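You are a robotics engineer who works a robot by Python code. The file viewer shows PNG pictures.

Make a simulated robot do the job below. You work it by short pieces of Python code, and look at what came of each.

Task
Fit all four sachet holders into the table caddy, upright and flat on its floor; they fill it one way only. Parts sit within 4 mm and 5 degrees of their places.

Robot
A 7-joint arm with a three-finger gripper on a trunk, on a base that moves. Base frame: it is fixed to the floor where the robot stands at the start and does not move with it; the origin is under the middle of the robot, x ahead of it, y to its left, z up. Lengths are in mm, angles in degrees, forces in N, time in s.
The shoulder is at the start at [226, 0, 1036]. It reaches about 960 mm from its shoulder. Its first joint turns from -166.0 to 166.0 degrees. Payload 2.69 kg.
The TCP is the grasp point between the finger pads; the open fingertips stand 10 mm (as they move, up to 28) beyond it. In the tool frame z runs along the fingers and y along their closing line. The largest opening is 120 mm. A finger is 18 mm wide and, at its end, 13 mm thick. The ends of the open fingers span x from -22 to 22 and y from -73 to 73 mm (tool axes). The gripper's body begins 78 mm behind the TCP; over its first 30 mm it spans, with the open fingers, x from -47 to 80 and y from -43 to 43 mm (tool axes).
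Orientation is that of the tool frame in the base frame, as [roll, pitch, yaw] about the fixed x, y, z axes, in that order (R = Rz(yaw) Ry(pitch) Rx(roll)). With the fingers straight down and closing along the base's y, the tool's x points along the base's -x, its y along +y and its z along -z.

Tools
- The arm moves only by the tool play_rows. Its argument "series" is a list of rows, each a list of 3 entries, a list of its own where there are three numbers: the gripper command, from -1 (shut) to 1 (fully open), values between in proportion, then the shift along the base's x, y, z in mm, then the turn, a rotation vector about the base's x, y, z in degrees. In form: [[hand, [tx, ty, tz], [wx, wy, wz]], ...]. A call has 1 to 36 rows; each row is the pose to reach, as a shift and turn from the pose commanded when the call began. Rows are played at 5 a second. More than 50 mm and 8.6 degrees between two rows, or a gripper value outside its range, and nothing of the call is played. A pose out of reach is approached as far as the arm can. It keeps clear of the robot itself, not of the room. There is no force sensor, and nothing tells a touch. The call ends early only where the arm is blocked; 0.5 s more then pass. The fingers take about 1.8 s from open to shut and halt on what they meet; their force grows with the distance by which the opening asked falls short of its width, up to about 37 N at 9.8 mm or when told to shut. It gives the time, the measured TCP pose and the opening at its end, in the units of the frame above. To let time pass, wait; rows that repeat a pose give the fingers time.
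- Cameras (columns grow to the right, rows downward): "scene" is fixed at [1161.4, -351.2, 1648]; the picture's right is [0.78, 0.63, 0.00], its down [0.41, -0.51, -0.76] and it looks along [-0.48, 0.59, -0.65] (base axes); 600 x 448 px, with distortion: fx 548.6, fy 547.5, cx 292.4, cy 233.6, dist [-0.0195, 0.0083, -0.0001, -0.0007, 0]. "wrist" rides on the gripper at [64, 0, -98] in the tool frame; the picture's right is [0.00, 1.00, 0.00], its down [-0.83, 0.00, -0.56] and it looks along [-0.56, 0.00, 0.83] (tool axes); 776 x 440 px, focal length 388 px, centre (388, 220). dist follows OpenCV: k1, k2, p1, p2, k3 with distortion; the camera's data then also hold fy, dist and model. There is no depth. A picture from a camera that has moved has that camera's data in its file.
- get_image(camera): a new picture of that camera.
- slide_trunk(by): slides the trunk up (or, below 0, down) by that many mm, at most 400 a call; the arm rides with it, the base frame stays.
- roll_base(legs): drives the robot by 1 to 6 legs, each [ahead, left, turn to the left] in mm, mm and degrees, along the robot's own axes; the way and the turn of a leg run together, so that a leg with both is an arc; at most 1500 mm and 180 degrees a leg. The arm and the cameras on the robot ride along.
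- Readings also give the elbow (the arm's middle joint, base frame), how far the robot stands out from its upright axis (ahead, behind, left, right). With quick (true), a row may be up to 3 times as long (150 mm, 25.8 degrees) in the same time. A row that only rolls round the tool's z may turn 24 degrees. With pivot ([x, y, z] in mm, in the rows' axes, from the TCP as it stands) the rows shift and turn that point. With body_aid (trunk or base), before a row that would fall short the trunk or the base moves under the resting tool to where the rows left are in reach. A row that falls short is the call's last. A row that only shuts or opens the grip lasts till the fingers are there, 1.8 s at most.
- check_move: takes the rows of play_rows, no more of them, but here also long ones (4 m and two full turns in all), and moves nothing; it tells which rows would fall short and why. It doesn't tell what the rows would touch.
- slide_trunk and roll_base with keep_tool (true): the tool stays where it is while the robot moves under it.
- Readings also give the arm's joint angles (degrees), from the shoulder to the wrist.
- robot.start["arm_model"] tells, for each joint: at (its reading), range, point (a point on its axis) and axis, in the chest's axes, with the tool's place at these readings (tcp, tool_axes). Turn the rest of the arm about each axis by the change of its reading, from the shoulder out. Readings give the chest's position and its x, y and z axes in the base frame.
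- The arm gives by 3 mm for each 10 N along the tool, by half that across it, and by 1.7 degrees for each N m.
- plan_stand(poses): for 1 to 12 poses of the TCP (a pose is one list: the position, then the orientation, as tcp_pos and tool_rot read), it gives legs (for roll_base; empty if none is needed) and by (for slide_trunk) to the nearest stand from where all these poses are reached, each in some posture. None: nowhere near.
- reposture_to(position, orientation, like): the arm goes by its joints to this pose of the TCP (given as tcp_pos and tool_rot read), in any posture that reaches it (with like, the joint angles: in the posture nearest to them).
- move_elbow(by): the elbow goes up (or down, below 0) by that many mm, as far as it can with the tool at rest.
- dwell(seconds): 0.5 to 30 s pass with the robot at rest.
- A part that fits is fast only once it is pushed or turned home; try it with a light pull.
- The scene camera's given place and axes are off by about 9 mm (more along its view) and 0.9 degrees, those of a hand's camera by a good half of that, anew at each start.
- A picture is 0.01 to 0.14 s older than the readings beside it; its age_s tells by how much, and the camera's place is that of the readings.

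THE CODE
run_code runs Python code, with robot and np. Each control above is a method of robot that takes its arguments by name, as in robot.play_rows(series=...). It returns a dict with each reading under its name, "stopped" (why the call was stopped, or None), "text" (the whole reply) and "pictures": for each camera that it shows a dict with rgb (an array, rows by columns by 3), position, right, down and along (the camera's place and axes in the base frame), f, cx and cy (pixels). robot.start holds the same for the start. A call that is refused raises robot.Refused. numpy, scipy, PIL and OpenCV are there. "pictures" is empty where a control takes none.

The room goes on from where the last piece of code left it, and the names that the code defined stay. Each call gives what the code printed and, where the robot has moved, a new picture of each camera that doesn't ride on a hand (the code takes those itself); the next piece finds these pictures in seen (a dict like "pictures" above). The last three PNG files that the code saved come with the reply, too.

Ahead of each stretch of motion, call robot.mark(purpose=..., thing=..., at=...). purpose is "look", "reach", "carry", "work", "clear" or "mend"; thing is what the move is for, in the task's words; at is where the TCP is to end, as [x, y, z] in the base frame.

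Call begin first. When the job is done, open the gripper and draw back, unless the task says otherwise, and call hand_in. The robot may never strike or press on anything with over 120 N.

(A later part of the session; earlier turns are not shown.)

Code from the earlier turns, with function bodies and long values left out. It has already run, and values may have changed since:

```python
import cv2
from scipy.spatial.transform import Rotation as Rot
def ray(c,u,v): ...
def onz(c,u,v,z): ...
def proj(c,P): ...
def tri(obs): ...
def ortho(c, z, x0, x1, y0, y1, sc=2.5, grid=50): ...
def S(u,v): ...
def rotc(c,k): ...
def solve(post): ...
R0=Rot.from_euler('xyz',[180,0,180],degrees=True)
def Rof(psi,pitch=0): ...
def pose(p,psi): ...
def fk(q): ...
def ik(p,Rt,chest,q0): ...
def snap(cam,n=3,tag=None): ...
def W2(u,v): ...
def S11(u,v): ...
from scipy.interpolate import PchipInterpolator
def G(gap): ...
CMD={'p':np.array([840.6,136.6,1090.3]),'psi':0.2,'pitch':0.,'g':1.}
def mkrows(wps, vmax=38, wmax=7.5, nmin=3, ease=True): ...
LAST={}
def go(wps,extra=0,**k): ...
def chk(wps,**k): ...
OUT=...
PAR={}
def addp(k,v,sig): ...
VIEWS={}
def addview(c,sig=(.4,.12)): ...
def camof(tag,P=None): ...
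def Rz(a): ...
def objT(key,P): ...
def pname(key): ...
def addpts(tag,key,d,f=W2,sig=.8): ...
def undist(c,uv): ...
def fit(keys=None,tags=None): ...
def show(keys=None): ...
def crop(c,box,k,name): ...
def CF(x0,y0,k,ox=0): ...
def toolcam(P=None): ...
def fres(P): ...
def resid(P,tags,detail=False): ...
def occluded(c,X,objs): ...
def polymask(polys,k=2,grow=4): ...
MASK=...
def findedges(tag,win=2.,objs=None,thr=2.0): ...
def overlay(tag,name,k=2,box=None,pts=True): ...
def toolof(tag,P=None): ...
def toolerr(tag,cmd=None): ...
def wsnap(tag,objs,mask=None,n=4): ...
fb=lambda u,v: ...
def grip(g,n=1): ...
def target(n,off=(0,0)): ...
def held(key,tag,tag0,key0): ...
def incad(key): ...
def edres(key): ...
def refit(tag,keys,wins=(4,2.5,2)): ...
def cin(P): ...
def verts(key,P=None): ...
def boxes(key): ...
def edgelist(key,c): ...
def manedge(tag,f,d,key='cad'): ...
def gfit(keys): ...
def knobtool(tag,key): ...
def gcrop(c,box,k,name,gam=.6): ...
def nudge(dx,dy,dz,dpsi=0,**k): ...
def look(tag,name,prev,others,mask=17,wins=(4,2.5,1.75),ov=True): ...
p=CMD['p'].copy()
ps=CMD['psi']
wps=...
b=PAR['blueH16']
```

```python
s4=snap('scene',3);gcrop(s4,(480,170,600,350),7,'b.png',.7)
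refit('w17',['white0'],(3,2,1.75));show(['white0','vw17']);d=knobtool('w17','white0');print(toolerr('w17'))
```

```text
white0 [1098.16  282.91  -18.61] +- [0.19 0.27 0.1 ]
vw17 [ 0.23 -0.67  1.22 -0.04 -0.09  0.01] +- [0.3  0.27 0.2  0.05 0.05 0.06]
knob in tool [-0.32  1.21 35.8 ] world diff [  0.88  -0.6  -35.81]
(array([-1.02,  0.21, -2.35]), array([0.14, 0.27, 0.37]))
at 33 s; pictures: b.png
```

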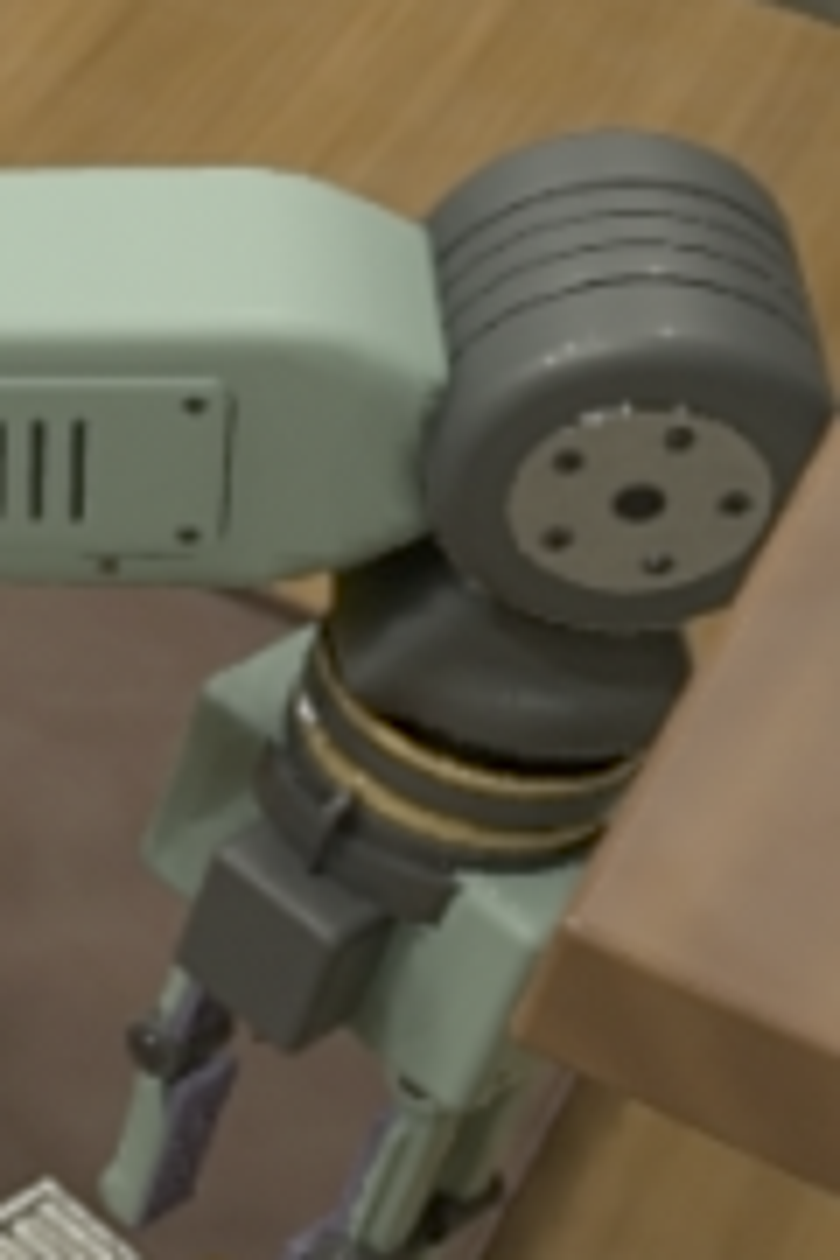

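```python
tg=CMD['p']+[d[0]*.7,d[1]*.7,d[2]+1.0];print(tg)
r=go([(tg,-109,0,G(36))],vmax=20)
w18=wsnap('w18',['red0','green_in','blue_in','white0','cad'],MASK[36]);refit('w18',[],(5,3,2));overlay('w18','a.png',2);d=knobtool('w18','white0');print(toolerr('w18'))
```

```text
[1098.91595965  282.87921403  945.19214432]
3 rows; stopped: None tcp [1100.1, 283.0, 943.6] err [ 1.2  0.1 -1.6] [-0.09  0.03  0.1 ] gap 35.8 q [32.7, 102.9, -87.8, 57.3, -80.3, 98.9, -45.3] elbow [769.2, 160.8, 1115.8]
knob in tool [-0.36 -1.05  1.86] world diff [-1.12 -0.01 -1.85]
(array([ 0.36,  0.04, -1.49]), array([-0.04,  0.15,  0.33]))
at 34 s; pictures: scene, a.png
```

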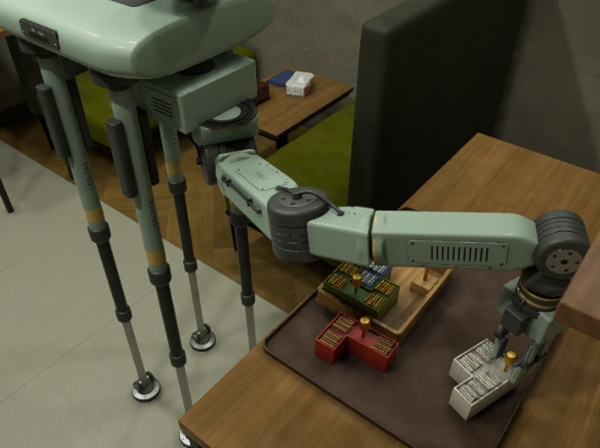

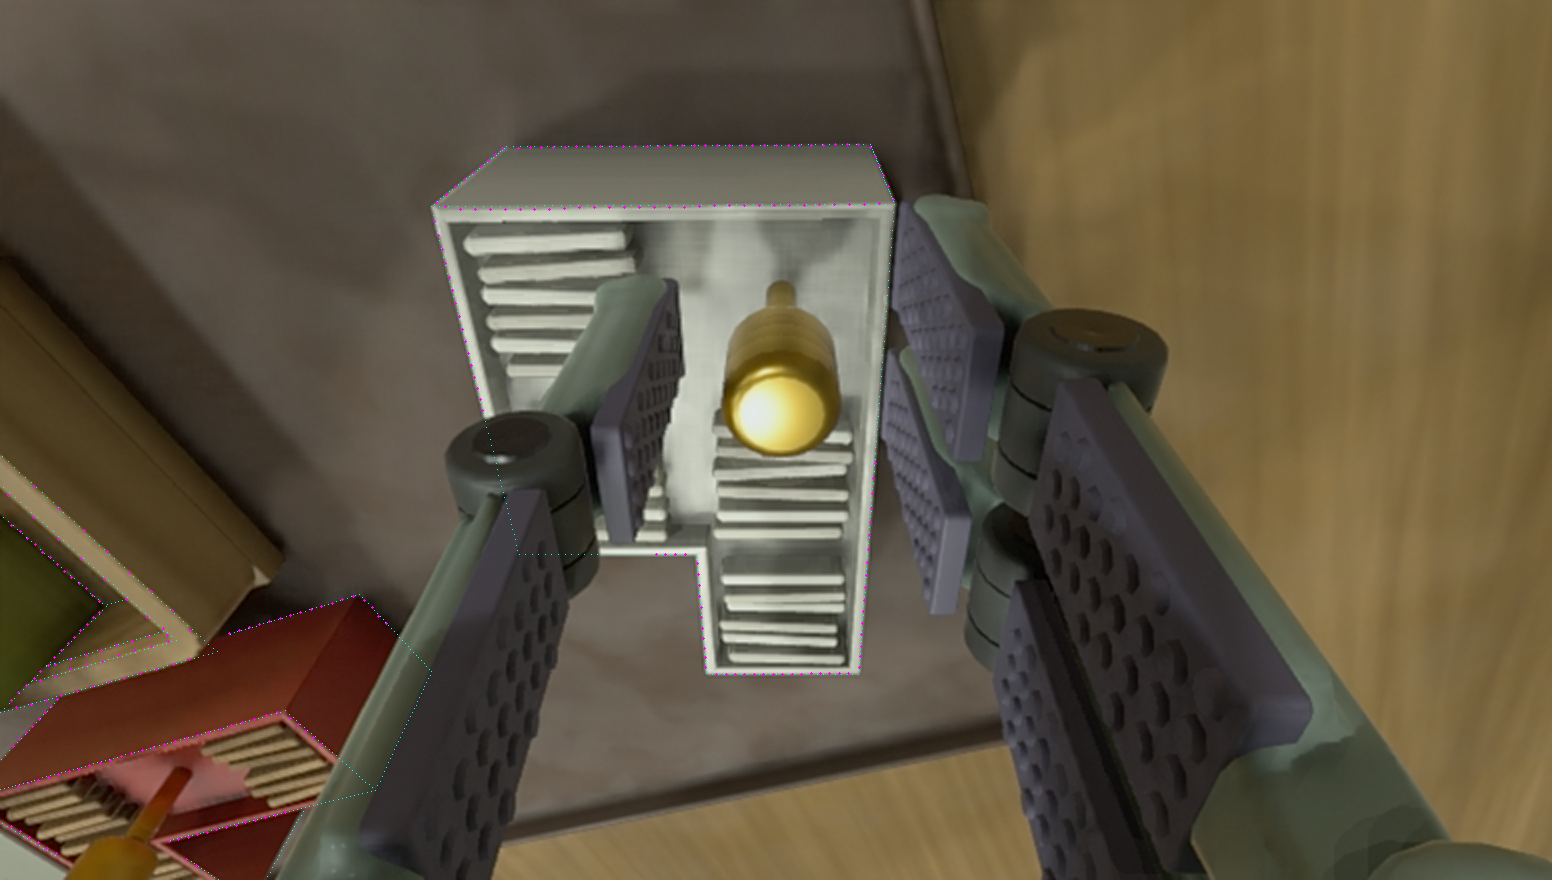

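```python
def clearance(wps,name,yaw0,**k):
    rows,q=mkrows(wps,**k);X=np.array([[0,0,0,0]]+[r[1]+[r[2][2]] for r in rows]);n=len(X)
    Xi=np.array([np.interp(np.linspace(0,n-1,8*n),np.arange(n),X[:,j]) for j in range(4)]).T
    R,t=objT('cad',PAR);sign=np.array([[60,y,0] for y in(20,30,40,50,60)])@R.T+t;out=[]
    for x in Xi:
        p=CMD['p']+x[:3];o=((np.c_[OUT[name]*40,np.zeros(len(OUT[name]))]@Rz(yaw0+x[3]).T)+p)[:,:2].astype(np.float32)
        out.append(min(-cv2.pointPolygonTest(o,(float(s_[0]),float(s_[1])),True) for s_ in sign))
    print('clearance to sign',np.round(out[::8]).tolist(),round(out[-1],1))
grip(-1);assert 14<LAST['finger_gap']<19
w19=wsnap('w19',['red0','green_in','blue_in','whiteH19','cad'],MASK[17]);b=PAR['white0'];addp('whiteH19',[b[0]+1,b[1],b[2],PAR['zt'][0],0,0],[3,3,3,.7,.3,.3])
refit('w19',['whiteH19'],(5,3,2));show(['whiteH19']);knobtool('w19','whiteH19')
tp,ty=target('white');ps=CMD['psi']+ty-PAR['whiteH19'][2];print(tp,ty,ps);p=CMD['p'].copy()
wps=[(p+[-3,2,30],-109,0,-1),([1055,375,1000],-70,0,-1),([975,495,1004],-22,0,-1),([880,515,1005],ps,0,-1),([818,475,1005],ps,0,-1),([tp[0]+.3,tp[1]+4,1005],ps,0,-1)]
clearance(wps,'white',PAR['whiteH19'][2],vmax=32);chk(wps,vmax=32)
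```

```text
gap 16.6 [1100.3, 283.3, 943.5] 34.6 None
whiteH19 [1098.9   283.46  -18.56  863.66    0.69    0.33] +- [0.27 0.28 0.13 0.32 0.17 0.24]
knob in tool [-1.15 -0.4   2.2 ] world diff [-0.75 -0.97 -2.2 ]
[814.73477504 424.49270182] 90.69317714524254 0.2559762585619474
clearance to sign [159.0, 158.0, 155.0, 148.0, 138.0, 127.0, 117.0, 107.0, 99.0, 92.0, 85.0, 79.0, 73.0, 68.0, 65.0, 62.0, 58.0, 53.0, 48.0, 47.0, 49.0, 45.0, 32.0, 20.0, 18.0, 14.0] 4.0
25 every row is in reach
at 35 s; pictures: scene
```

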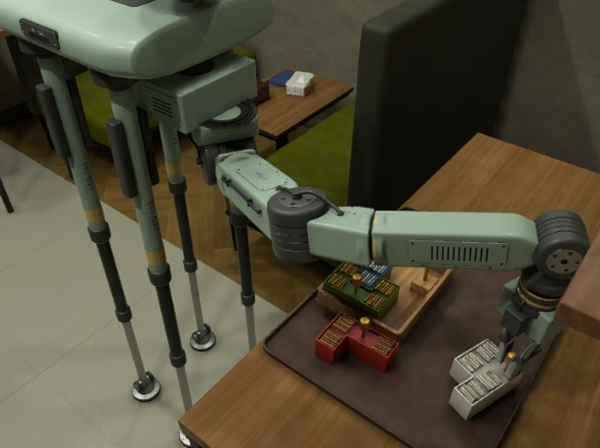

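```python
robot.mark(purpose='carry',thing='white sachet holder',at=[814.7,424.5,955.5])
r=go(wps,vmax=32)
w20=wsnap('w20',['red0','green_in','blue_in','whiteH20','cad'],MASK[17]);held('whiteH20','w20','w19','whiteH19');overlay('w20','a.png',2)
```

```text
25 rows; stopped: None tcp [816.6, 429.5, 1004.4] err [ 1.6  1.  -0.6] [-0.    0.   -0.06] gap 16.6 q [45.9, 105.6, -66.0, 117.6, -64.5, 102.8, -101.9] elbow [710.6, 96.3, 1145.3]
at 40 s; pictures: scene, a.png
```

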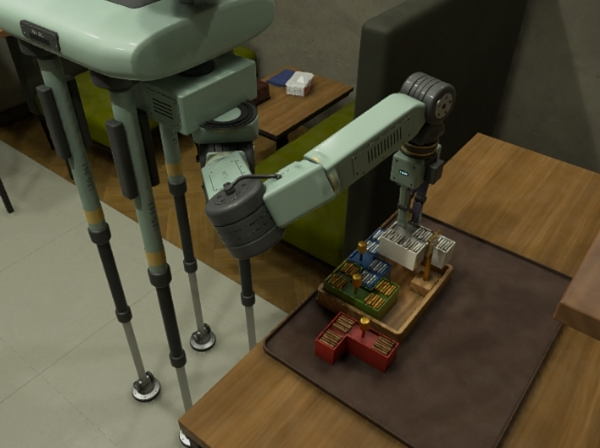

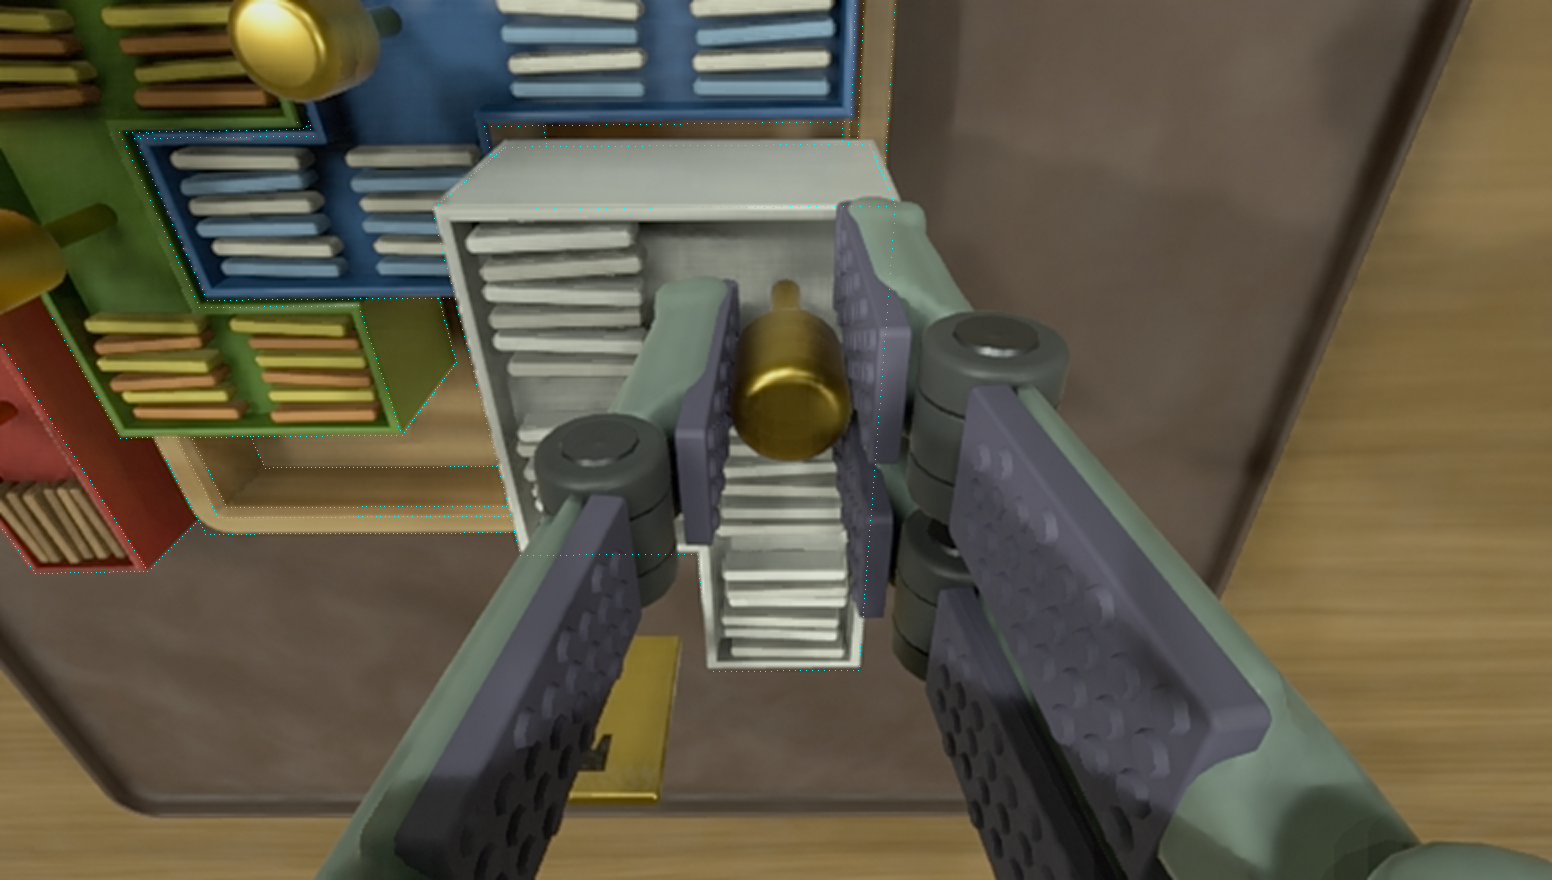

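```python
addpts('w20','whiteH20',{'t5':(436,206),'b5':(503,141),'b4':(874,139),'t2':(708,667),'t3':(861,666),'t1':(698,550)},sig=.8)
addpts('w20','blue_in',{'t6':(851,117),'t5':(486,121),'t2':(134,134),'t3':(206,299)},sig=.8)
addpts('w20','green_in',{'t2':(122,435),'t3':(401,431),'t4':(358,305)},sig=.8)
fit(['vw20','whiteH20','blue_in'],['w20'])
for it in range(2):
    findedges('w20',1.75);fit(['vw20','whiteH20','blue_in'],['w20'])
KEY=['c','e','h','zt','cad','cm','ch','cw','zr','zf','blk','zb','mount']
fit(KEY+['vw20','whiteH20','blue_in','green_in','red0','vw17','vw18','vw19','white0'])
for k in('green_in','blue_in','whiteH20'): incad(k)
print(toolerr('w20'));show(['whiteH20','blue_in','zf']);edres('whiteH20');edres('blue_in');overlay('w20','a.png',3,(0,0,480,360))
```

```text
green_in knob base off [-0.55 -1.15] above floor 1.56 rot [-0.2   0.08  0.18]
 nominal [[-79.0, -21.0], [-79.0, -99.0], [39.0, -99.0], [39.0, -21.0], [1.0, -21.0], [1.0, -61.0], [-41.0, -61.0], [-41.0, -21.0]]
 bottom off [[-0.7, -1.3, 1.4], [-0.5, -1.3, 1.7], [-0.5, -1.0, 1.5], [-0.7, -1.0, 1.3], [-0.7, -1.1, 1.3], [-0.6, -1.1, 1.5], [-0.6, -1.2, 1.5], [-0.7, -1.2, 1.4]]
 top off [[-0.7, -1.2], [-0.4, -1.2], [-0.4, -0.8], [-0.7, -0.8], [-0.7, -0.9], [-0.6, -0.9], [-0.6, -1.1], [-0.7, -1.1]]
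blue_in knob base off [-1.18 -0.12] above floor 1.3 rot [-0.29 -0.14  0.34]
 nominal [[-79.0, -19.0], [-39.0, -19.0], [-39.0, -59.0], [-1.0, -59.0], [-1.0, 19.0], [-41.0, 19.0], [-41.0, 99.0], [-79.0, 99.0]]
 bottom off [[-1.1, -0.2, 1.3], [-1.1, 0.0, 1.4], [-0.8, 0.0, 1.6], [-0.8, 0.2, 1.7], [-1.3, 0.2, 1.3], [-1.3, -0.0, 1.2], [-1.8, -0.0, 0.8], [-1.8, -0.2, 0.8]]
 top off [[-1.2, -0.0], [-1.2, 0.2], [-0.9, 0.2], [-0.9, 0.4], [-1.4, 0.4], [-1.4, 0.2], [-1.9, 0.2], [-1.9, -0.0]]
whiteH20 knob base off [-0.17  4.15] above floor 49.47 rot [-0.94  1.38 -0.5 ]
 nominal [[39.0, 21.0], [39.0, 61.0], [79.0, 61.0], [79.0, 99.0], [-39.0, 99.0], [-39.0, 21.0]]
 bottom off [[-0.7, 3.6, 49.0], [-0.4, 3.6, 48.4], [-0.4, 3.3, 47.4], [-0.0, 3.3, 46.8], [0.0, 4.3, 49.6], [-0.7, 4.3, 50.9]]
 top off [[0.3, 4.3], [0.7, 4.3], [0.7, 4.0], [1.0, 4.0], [1.0, 5.0], [0.4, 5.0]]
(array([ 0.63,  0.86, -1.45]), array([-0.21,  0.03,  0.31]))
whiteH20 [814.53 428.54  90.19 924.16  -0.95   1.37] +- [0.21 0.16 0.12 0.31 0.31 0.17]
blue_in [774.59 343.9    1.03 875.98  -0.28  -0.14] +- [0.25 0.18 0.08 0.28 0.22 0.32]
zf [10.84] +- [0.09]
w20 t1t2 4 0.4 0.04 | w20 t2t3 15 -0.01 0.12 | w20 t3t4 3 0.15 0.06 | w20 b4b5 30 -0.03 0.15 | w20 t4t5 26 0.07 0.31 | w20 t4b4 6 0.09 0.17 | w20 t5t0 29 -0.08 0.22 | w20 t5b5 9 -0.13 0.27 | 
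w20 t0t1 2 -0.03 0.0 | w20 t1t2 17 0.72 0.11 | w20 t2t3 17 0.2 0.2 | w20 t2b2 2 0.41 0.03 | w20 t3t4 24 -0.15 0.37 | w20 b4b5 2 0.41 0.23 | w20 t4t5 2 0.8 0.02 | w20 t5t6 30 0.05 0.48 | w20 t6t7 11 -0.04 0.21 |
at 40 s; pictures: a.png
```

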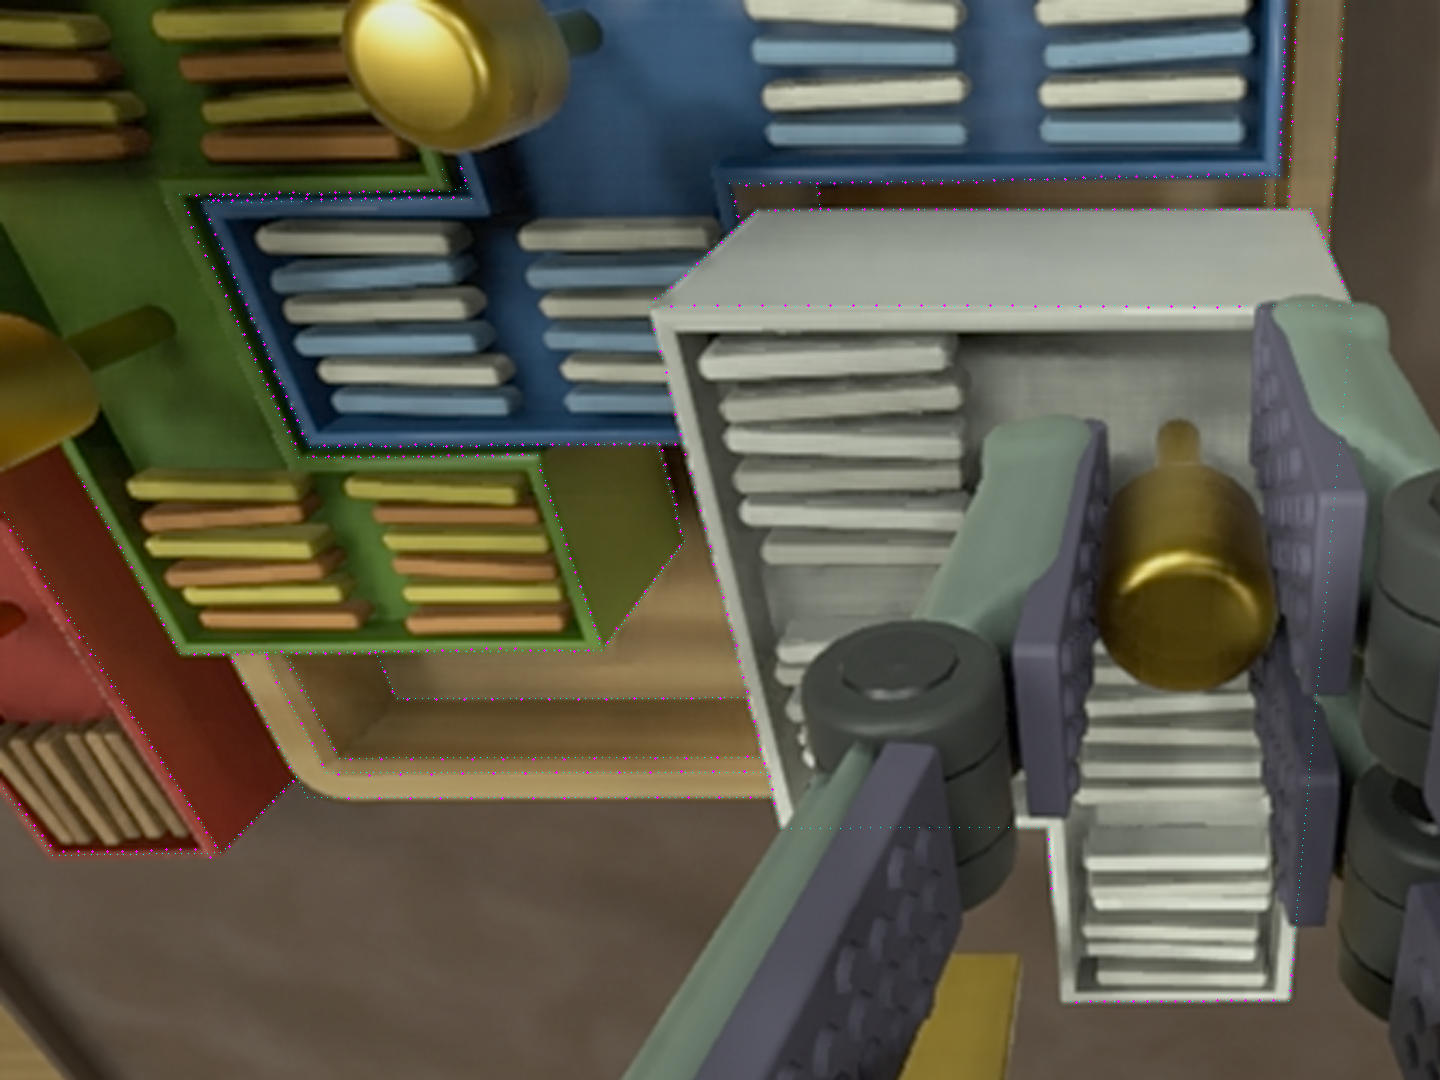

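```python
def Rof(psi,pitch=0,roll=0): return Rot.from_euler('z',psi,degrees=True)*Rot.from_euler('y',-pitch,degrees=True)*Rot.from_euler('x',roll,degrees=True)*R0
CMD['roll']=0.
def mkrows(wps,vmax=38,wmax=7.5,nmin=3,ease=True):
    Q=[np.r_[CMD['p'],CMD['psi'],CMD['pitch'],CMD['g'],CMD['roll']]]+[np.r_[np.array(w[0],float),w[1],w[2],w[3],w[4] if len(w)>4 else 0] for w in wps];Q=np.array(Q)
    d=np.diff(Q,axis=0)
    L=np.maximum.reduce([np.linalg.norm(d[:,:3],axis=1)/vmax,np.hypot(d[:,3],d[:,4])/wmax,np.abs(d[:,5])/0.22,np.full(len(d),.3)])
    T=np.r_[0,np.cumsum(L)];f=PchipInterpolator(T,Q) if len(Q)>2 else (lambda t:Q[0]+np.outer(t/T[-1],Q[1]-Q[0]))
    n=max(nmin,int(np.ceil(T[-1]))+1)
    Rc=Rof(CMD['psi'],CMD['pitch'],CMD['roll'])
    while True:
        w=np.ones(n)
        if ease and n>=3: w[0]=.55;w[-1]=.4
        if ease and n>=6: w[1]=.9;w[-2]=.8
        t=np.cumsum(w)/w.sum()*T[-1];X=f(t);X[-1]=Q[-1]
        Rs=[Rc]+[Rof(x[3],x[4],x[6]) for x in X];Ps=np.vstack([Q[0,:3],X[:,:3]])
        if np.linalg.norm(np.diff(Ps,axis=0),axis=1).max()<min(48,vmax*1.25) and max(np.degrees((b*a.inv()).magnitude()) for a,b in zip(Rs,Rs[1:]))<8.4: break
        n+=1
    rows=[[float(np.clip(x[5],-1,1)),[float(v) for v in x[:3]-Q[0,:3]],[float(v) for v in (R*Rc.inv()).as_rotvec(degrees=True)]] for x,R in zip(X,Rs[1:])]
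    return rows,Q[-1]
def go(wps,extra=0,**k):
    rows,q=mkrows(wps,**k);rows+= [rows[-1]]*extra
    r=robot.play_rows(series=rows)
    CMD.update(p=q[:3].copy(),psi=q[3],pitch=q[4],g=q[5],roll=q[6]);LAST.clear();LAST.update(r)
    Rm=Rot.from_euler('xyz',r['tool_rot'],degrees=True)
    print(len(rows),'rows; stopped:',r['stopped'],'tcp',r['tcp_pos'],'err',(np.array(r['tcp_pos'])-q[:3]).round(1),(Rm*Rof(q[3],q[4],q[6]).inv()).as_rotvec(degrees=True).round(2),'gap',r['finger_gap'],'q',r['joint angles'])
    return r
def toolerr(tag,cmd=None):
    cmd=cmd or VIEWS[tag]['cmd'];p,R=toolof(tag)
    return (p-cmd['p']).round(2),(Rot.from_matrix(R)*Rof(cmd['psi'],cmd['pitch'],cmd.get('roll',0)).inv()).as_rotvec(degrees=True).round(2)
def rel(dx,dy,dz,dpsi=0,dpitch=0,droll=0): return (CMD['p']+Rz(PAR['cad'][2])@[dx,dy,dz],CMD['psi']+dpsi,CMD['pitch']+dpitch,CMD['g'],CMD['roll']+droll)
# cross-check of the tilt with the scene camera
s5=snap('scene',6,'s5');s5['objs']=['red0','green_in','blue_in','whiteH20','cad'];addview(s5)
m=np.zeros((448,600),np.uint8);cv2.fillPoly(m,[np.array([(150,0),(470,0),(425,232),(397,236),(380,205),(290,270),(150,270)])],1);s5['mask']=m>0
findedges('s5',1.5);fit(['whiteH20','vw20','blue_in','smount']);incad('whiteH20');overlay('s5','b.png',8,(305,200,465,345))
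```

```text
whiteH20 knob base off [-0.16  4.16] above floor 49.48 rot [-0.9   1.41 -0.49]
 nominal [[39.0, 21.0], [39.0, 61.0], [79.0, 61.0], [79.0, 99.0], [-39.0, 99.0], [-39.0, 21.0]]
 bottom off [[-0.7, 3.6, 49.0], [-0.3, 3.6, 48.3], [-0.4, 3.3, 47.4], [-0.0, 3.3, 46.8], [0.0, 4.3, 49.6], [-0.6, 4.3, 50.9]]
 top off [[0.4, 4.3], [0.7, 4.3], [0.7, 4.0], [1.0, 4.0], [1.1, 5.0], [0.4, 5.0]]
at 40 s; pictures: b.png
```

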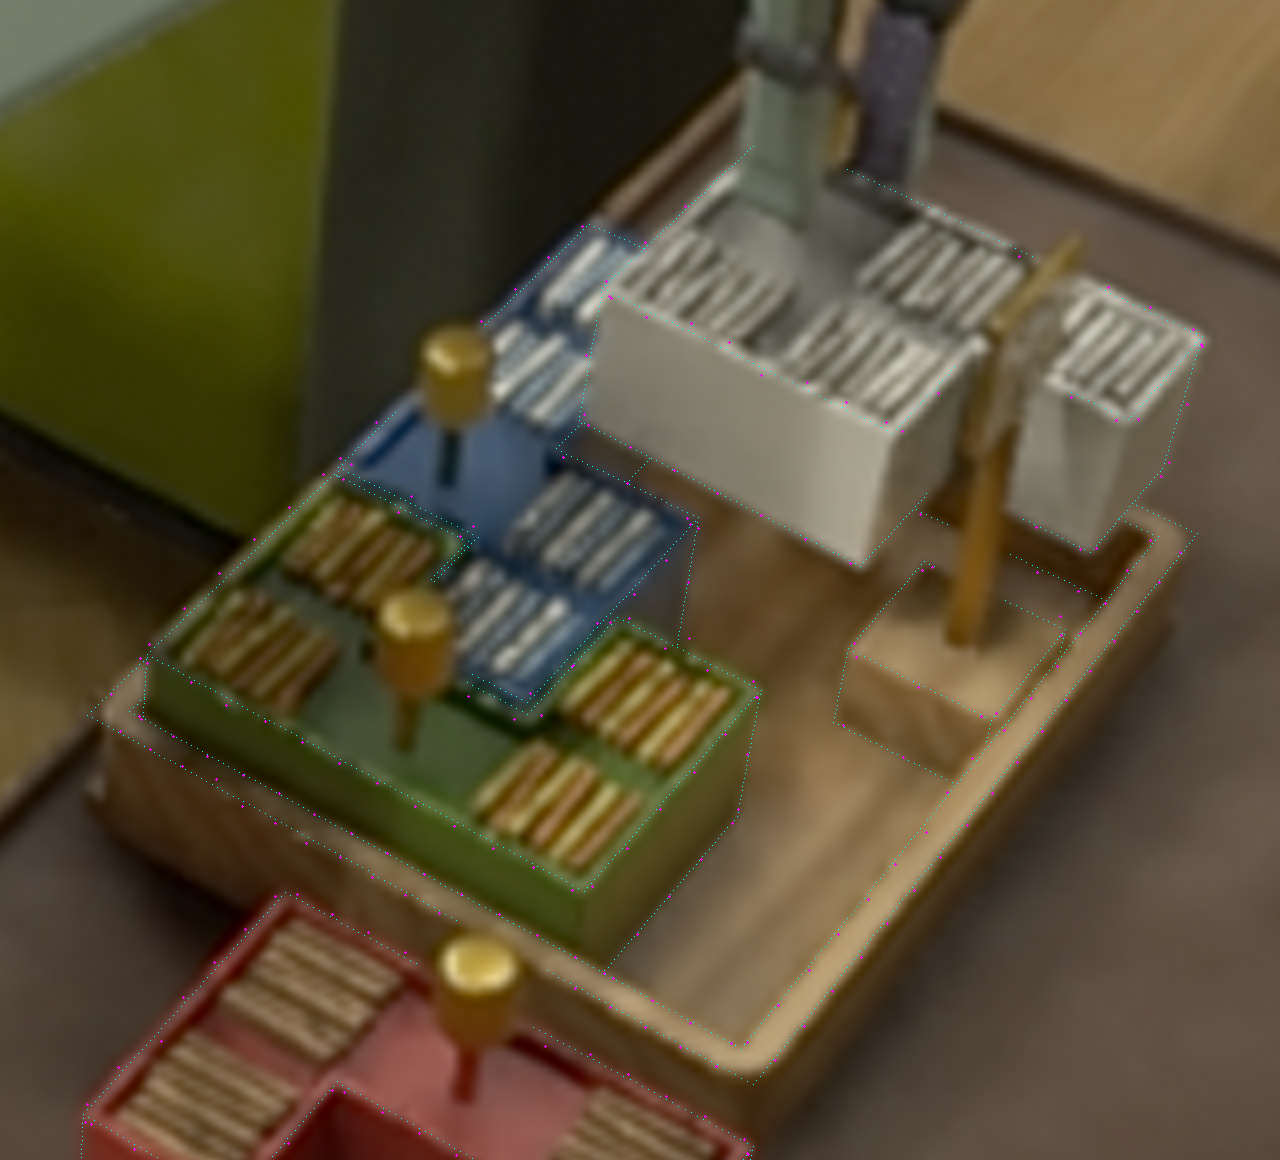

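```python
r=go([rel(-2.3,-4.0,-2.5,.5,1.3,.7),rel(-2.3,-4.0,-17,.5,1.3,.7)],vmax=7)
look('w21','white','w20',['red0','green_in','blue_in'])
```

```text
4 rows; stopped: None tcp [813.5, 425.5, 986.8] err [ 0.7  1.  -1.2] [ 0.1  -0.2   0.05] gap 16.6 q [47.8, 103.7, -66.6, 120.9, -67.1, 101.0, -102.3]
whiteH21 knob base off [0.06 0.07] above floor 32.99 rot [0.05 0.11 0.19]
 nominal [[39.0, 21.0], [39.0, 61.0], [79.0, 61.0], [79.0, 99.0], [-39.0, 99.0], [-39.0, 21.0]]
 bottom off [[0.3, 0.3, 32.8], [0.1, 0.3, 32.9], [0.1, 0.4, 32.8], [0.0, 0.4, 32.8], [0.0, 0.0, 33.0], [0.3, 0.0, 33.0]]
 top off [[0.3, 0.2], [0.2, 0.2], [0.2, 0.4], [0.1, 0.4], [0.1, -0.0], [0.3, -0.0]]
(array([ 1.26, -0.47, -0.92]), array([-0.06, -0.11,  0.49]))
at 41 s; pictures: scene, a.png
```

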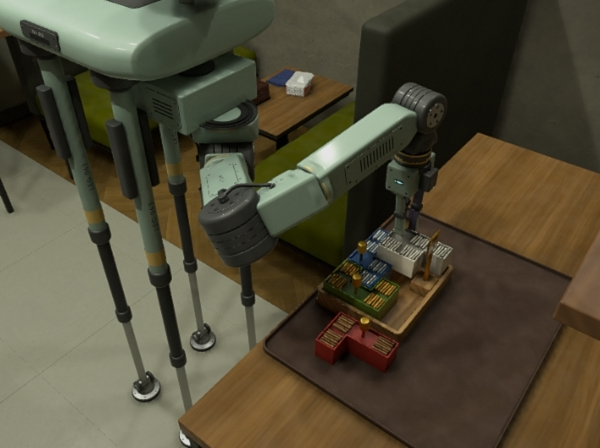

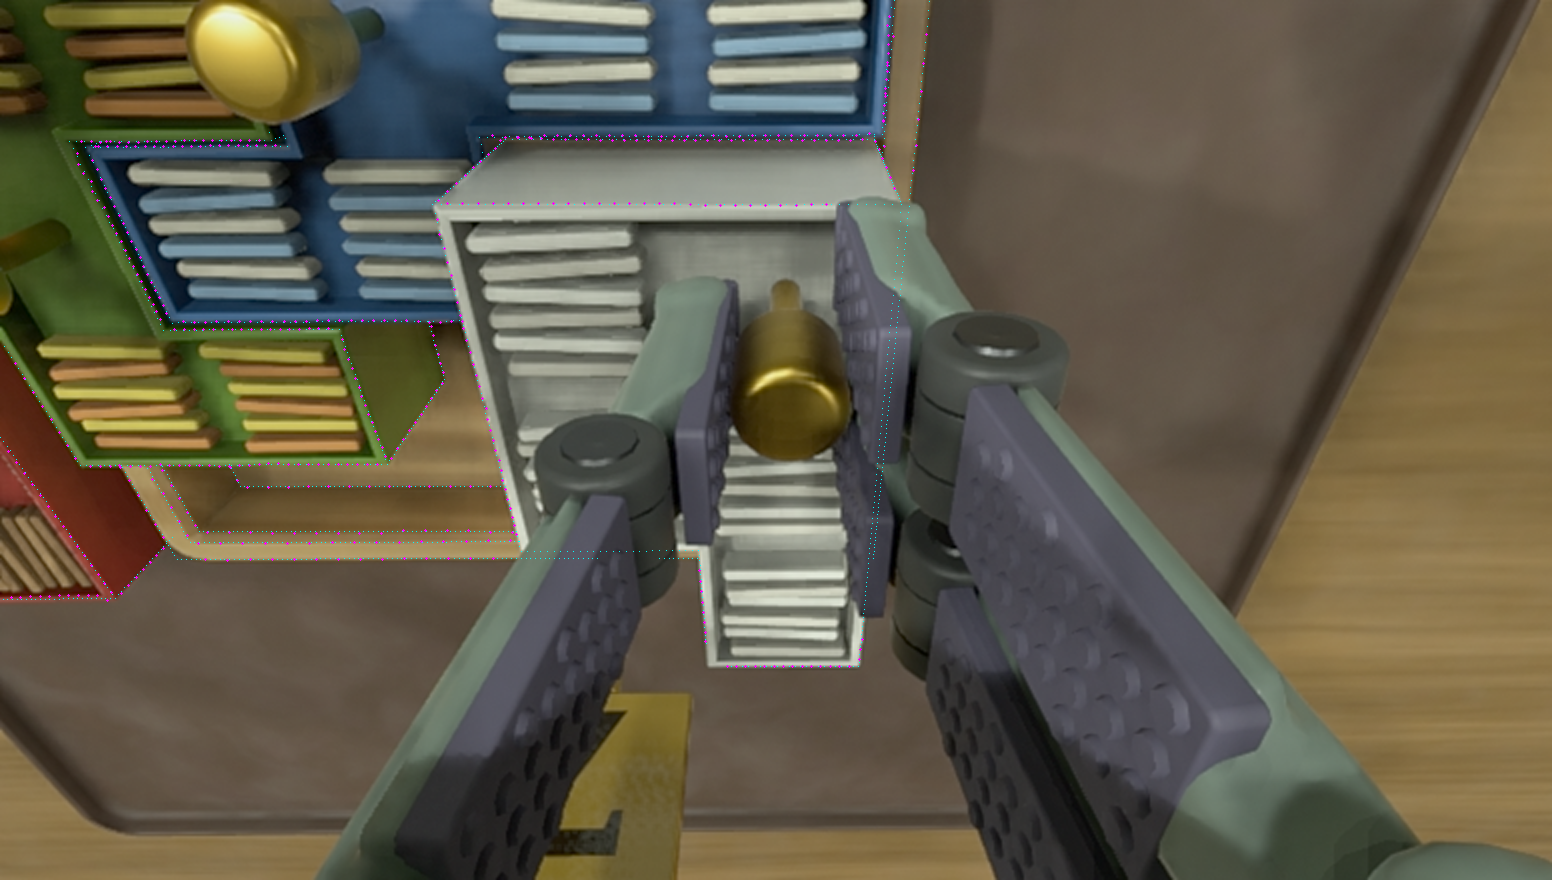

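```python
r=go([rel(-.6,.3,-4),rel(-.6,.3,-14)],vmax=7)
look('w22','white','w21',['red0','green_in','blue_in'])
v=PAR['whiteH22'];hz=v[3]-PAR['zt'][0]-PAR['zf'][0]
if hz<21 and np.abs(v[4:]).max()<.7:
    r=go([rel(0,0,-(hz-.5))],vmax=7)
    look('w23','white','w22',['red0','green_in','blue_in'])
```

```text
4 rows; stopped: None tcp [812.4, 426.2, 973.5] err [ 0.2  1.4 -0.5] [ 0.   -0.1   0.04] gap 16.6 q [47.9, 102.8, -68.0, 122.1, -68.4, 100.0, -101.8]
whiteH22 knob base off [-0.71  0.63] above floor 19.82 rot [0.08 0.11 0.04]
 nominal [[39.0, 21.0], [39.0, 61.0], [79.0, 61.0], [79.0, 99.0], [-39.0, 99.0], [-39.0, 21.0]]
 bottom off [[-0.7, 0.7, 19.6], [-0.7, 0.7, 19.7], [-0.7, 0.7, 19.6], [-0.7, 0.7, 19.7], [-0.7, 0.6, 19.9], [-0.7, 0.6, 19.8]]
 top off [[-0.6, 0.6], [-0.6, 0.6], [-0.6, 0.6], [-0.6, 0.6], [-0.6, 0.6], [-0.6, 0.6]]
(array([ 1.17, -0.28,  0.06]), array([ 0.04, -0.08,  0.32]))
4 rows; stopped: None tcp [813.6, 425.7, 956.4] err [1.4 0.9 1.7] [ 0.2  -0.3   0.15] gap 16.6 q [48.1, 101.5, -70.0, 123.6, -70.5, 98.7, -101.4]
whiteH23 knob base off [-1.34  1.2 ] above floor 1.95 rot [0.4  0.22 0.24]
 nominal [[39.0, 21.0], [39.0, 61.0], [79.0, 61.0], [79.0, 99.0], [-39.0, 99.0], [-39.0, 21.0]]
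 bottom off [[-1.1, 1.4, 1.3], [-1.3, 1.4, 1.6], [-1.3, 1.6, 1.4], [-1.4, 1.6, 1.7], [-1.4, 1.1, 2.2], [-1.1, 1.1, 1.6]]
 top off [[-0.9, 1.1], [-1.1, 1.1], [-1.1, 1.3], [-1.2, 1.3], [-1.2, 0.8], [-0.9, 0.8]]
(array([0.65, 0.08, 1.06]), array([ 0.02, -0.2 ,  0.48]))
at 43 s; pictures: scene, a.png
```

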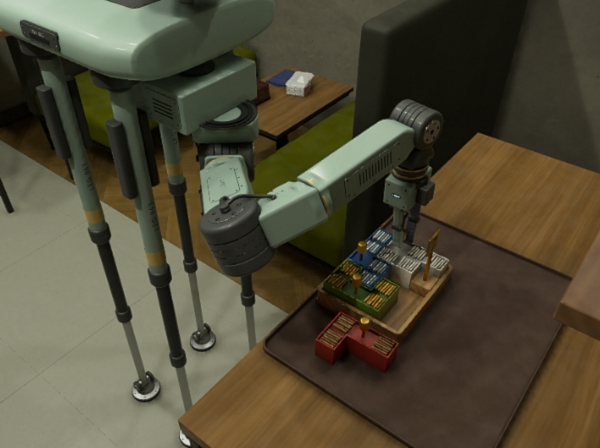

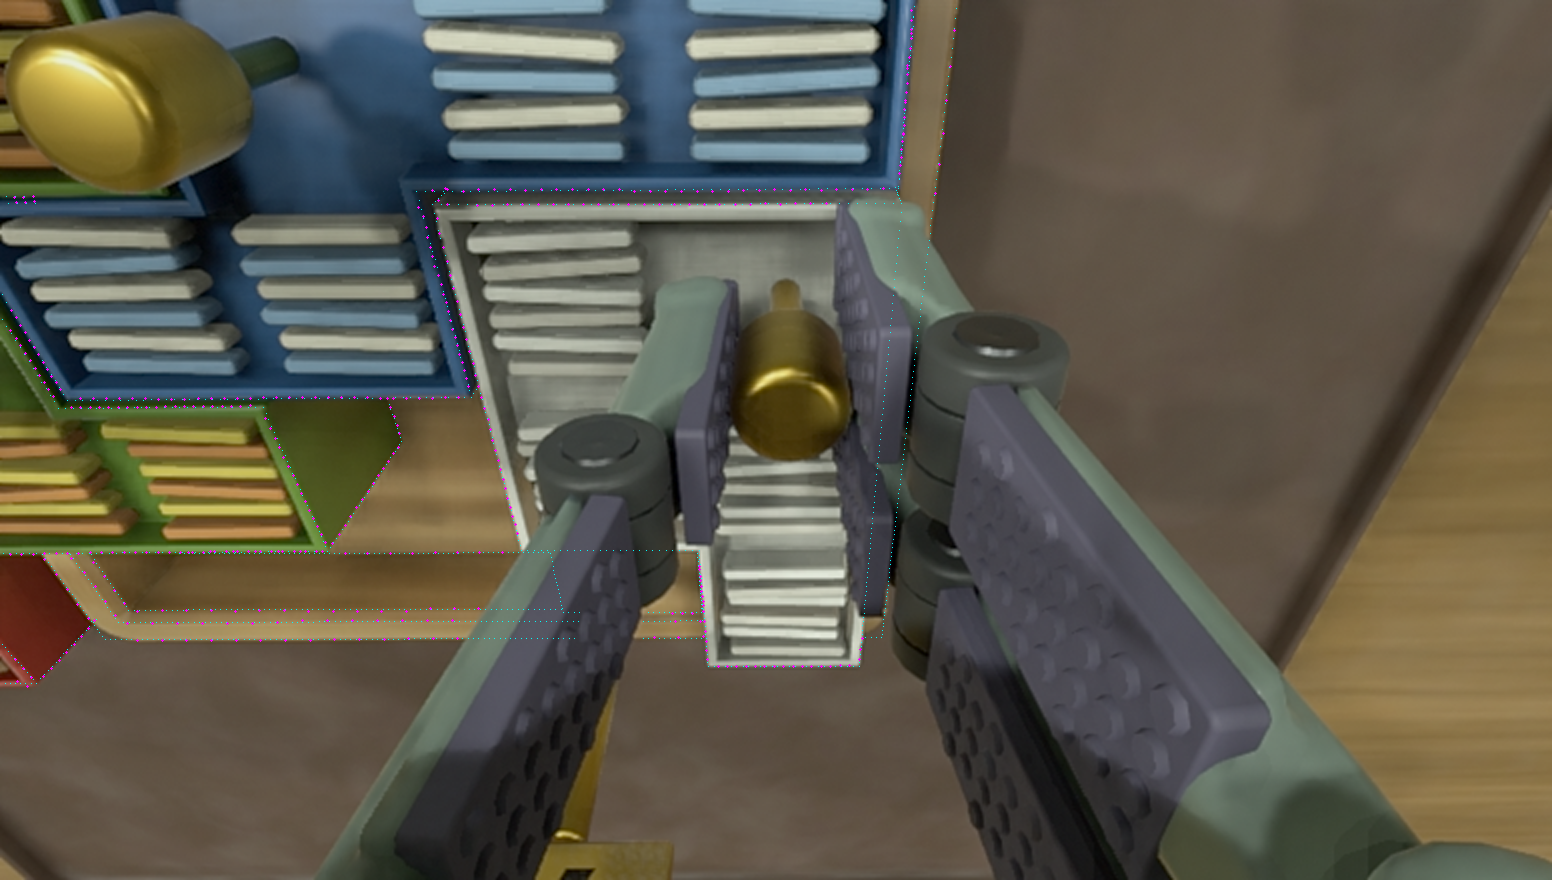

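```python
p=CMD['p'].copy();ps,pi_,ro=CMD['psi'],CMD['pitch'],CMD['roll']
robot.mark(purpose='clear',thing='white sachet holder',at=[812,425,1000])
grip(G(36))
robot.mark(purpose='reach',thing='red sachet holder',at=[878.1,195.8,943])
wps=[(p+[0,0,40],ps,pi_*.7,G(36),ro*.7),([826,340,1008],1,0,G(36)),([868,225,998],1.5,0,G(36)),([877.5,195.8,980],1.5,0,G(36))]
chk(wps);r=go(wps,vmax=38)
b=PAR['whiteH23'];addp('white_in',[b[0],b[1],b[2],b[3]-.4,0,0],[2,2,2,2,.5,.5])
IN=['green_in','blue_in','white_in']
w24=wsnap('w24',IN+['red0','cad'],MASK[36]);overlay('w24','a.png',2)
```

```text
gap 35.4 [813.6, 425.8, 956.3] 44.1 None
9 every row is in reach
9 rows; stopped: None tcp [878.2, 195.8, 978.6] err [ 0.7  0.  -1.4] [-0.1  0.1 -0.2] gap 35.4 q [72.7, 103.6, -72.5, 108.3, -71.3, 101.8, -141.5]
at 46 s; pictures: scene, a.png
```

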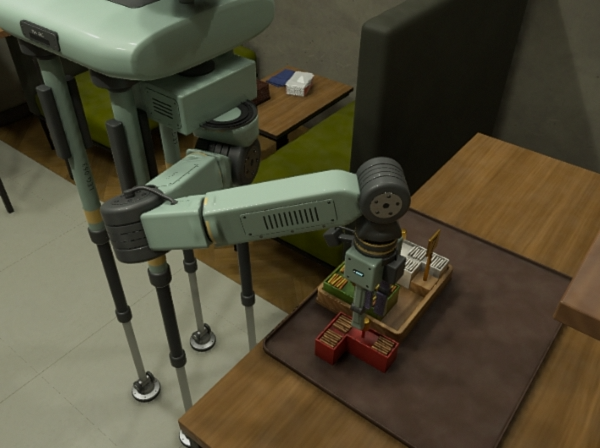

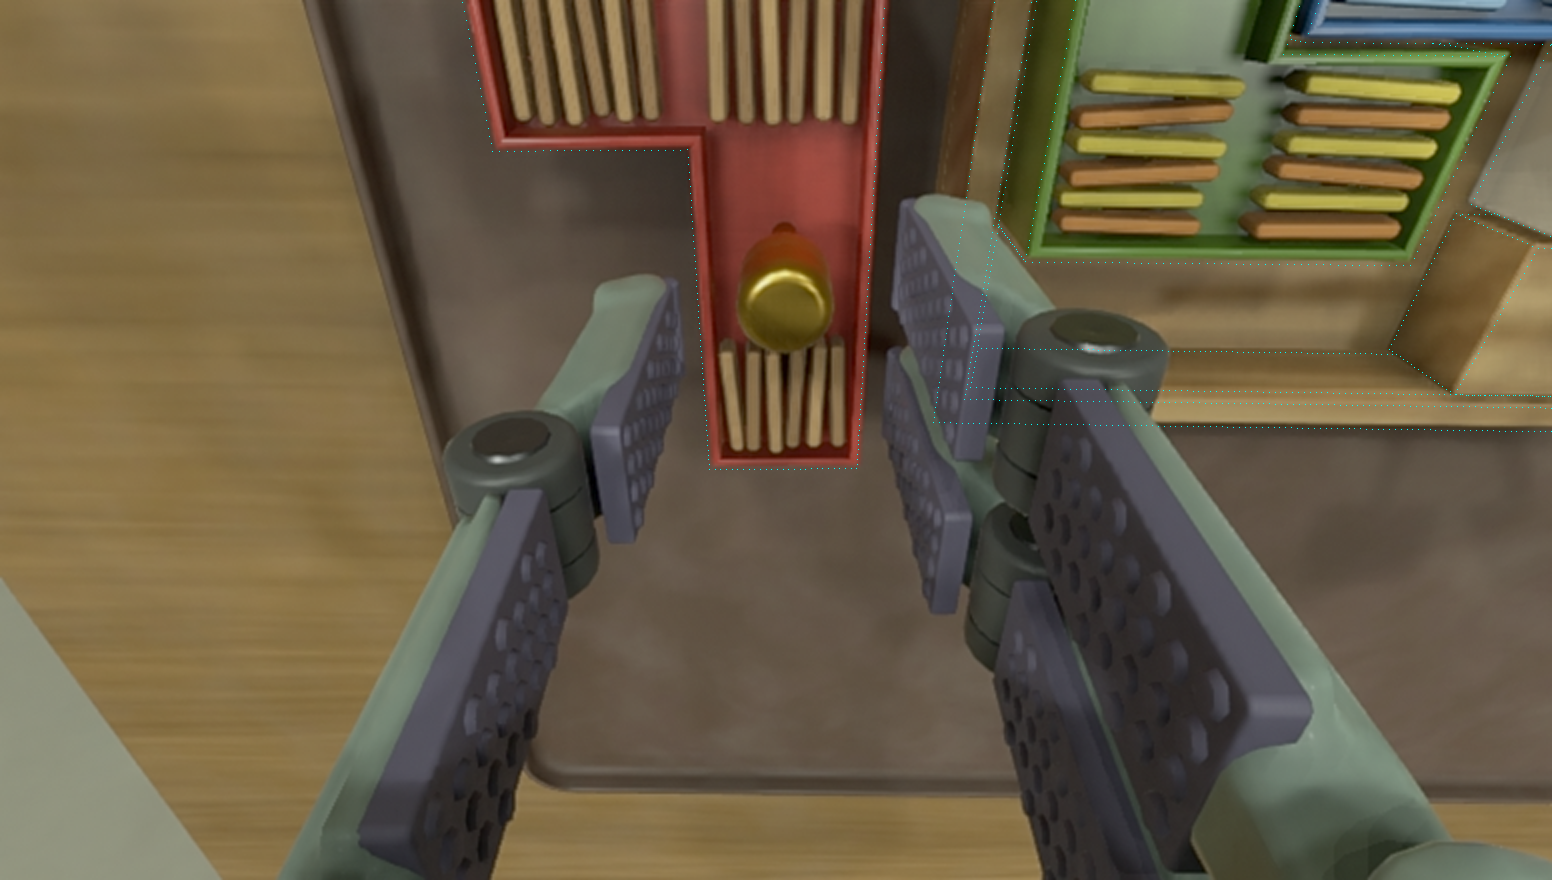

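```python
refit('w24',[],(3,2,1.75));fit(['vw24','red0']);d=knobtool('w24','red0');print(toolerr('w24'))
tg=CMD['p']+[d[0]*.8,d[1]*.8,d[2]+1.0];print(tg)
r=go([(tg,1.5,0,G(36))],vmax=20)
w25=wsnap('w25',IN+['red0','cad'],MASK[36]);refit('w25',[],(5,3,2));overlay('w25','a.png',2);d=knobtool('w25','red0');print(toolerr('w25'))
```

```text
knob in tool [-0.04 -0.29 36.5 ] world diff [ -0.   -0.3 -36.5]
(array([ 0.94,  0.4 , -1.64]), array([-0.02,  0.09,  0.22]))
[877.49776291 195.56094358 944.49655235]
3 rows; stopped: None tcp [878.3, 195.8, 942.8] err [ 0.8  0.2 -1.7] [-0.2 -0.  -0.2] gap 35.4 q [73.3, 101.3, -76.1, 111.1, -74.5, 98.6, -140.8]
knob in tool [0.15 0.06 3.56] world diff [-0.16  0.02 -3.56]
(array([1.1 , 0.31, 0.92]), array([-0.53,  0.05,  0.45]))
at 47 s; pictures: scene, a.png
```

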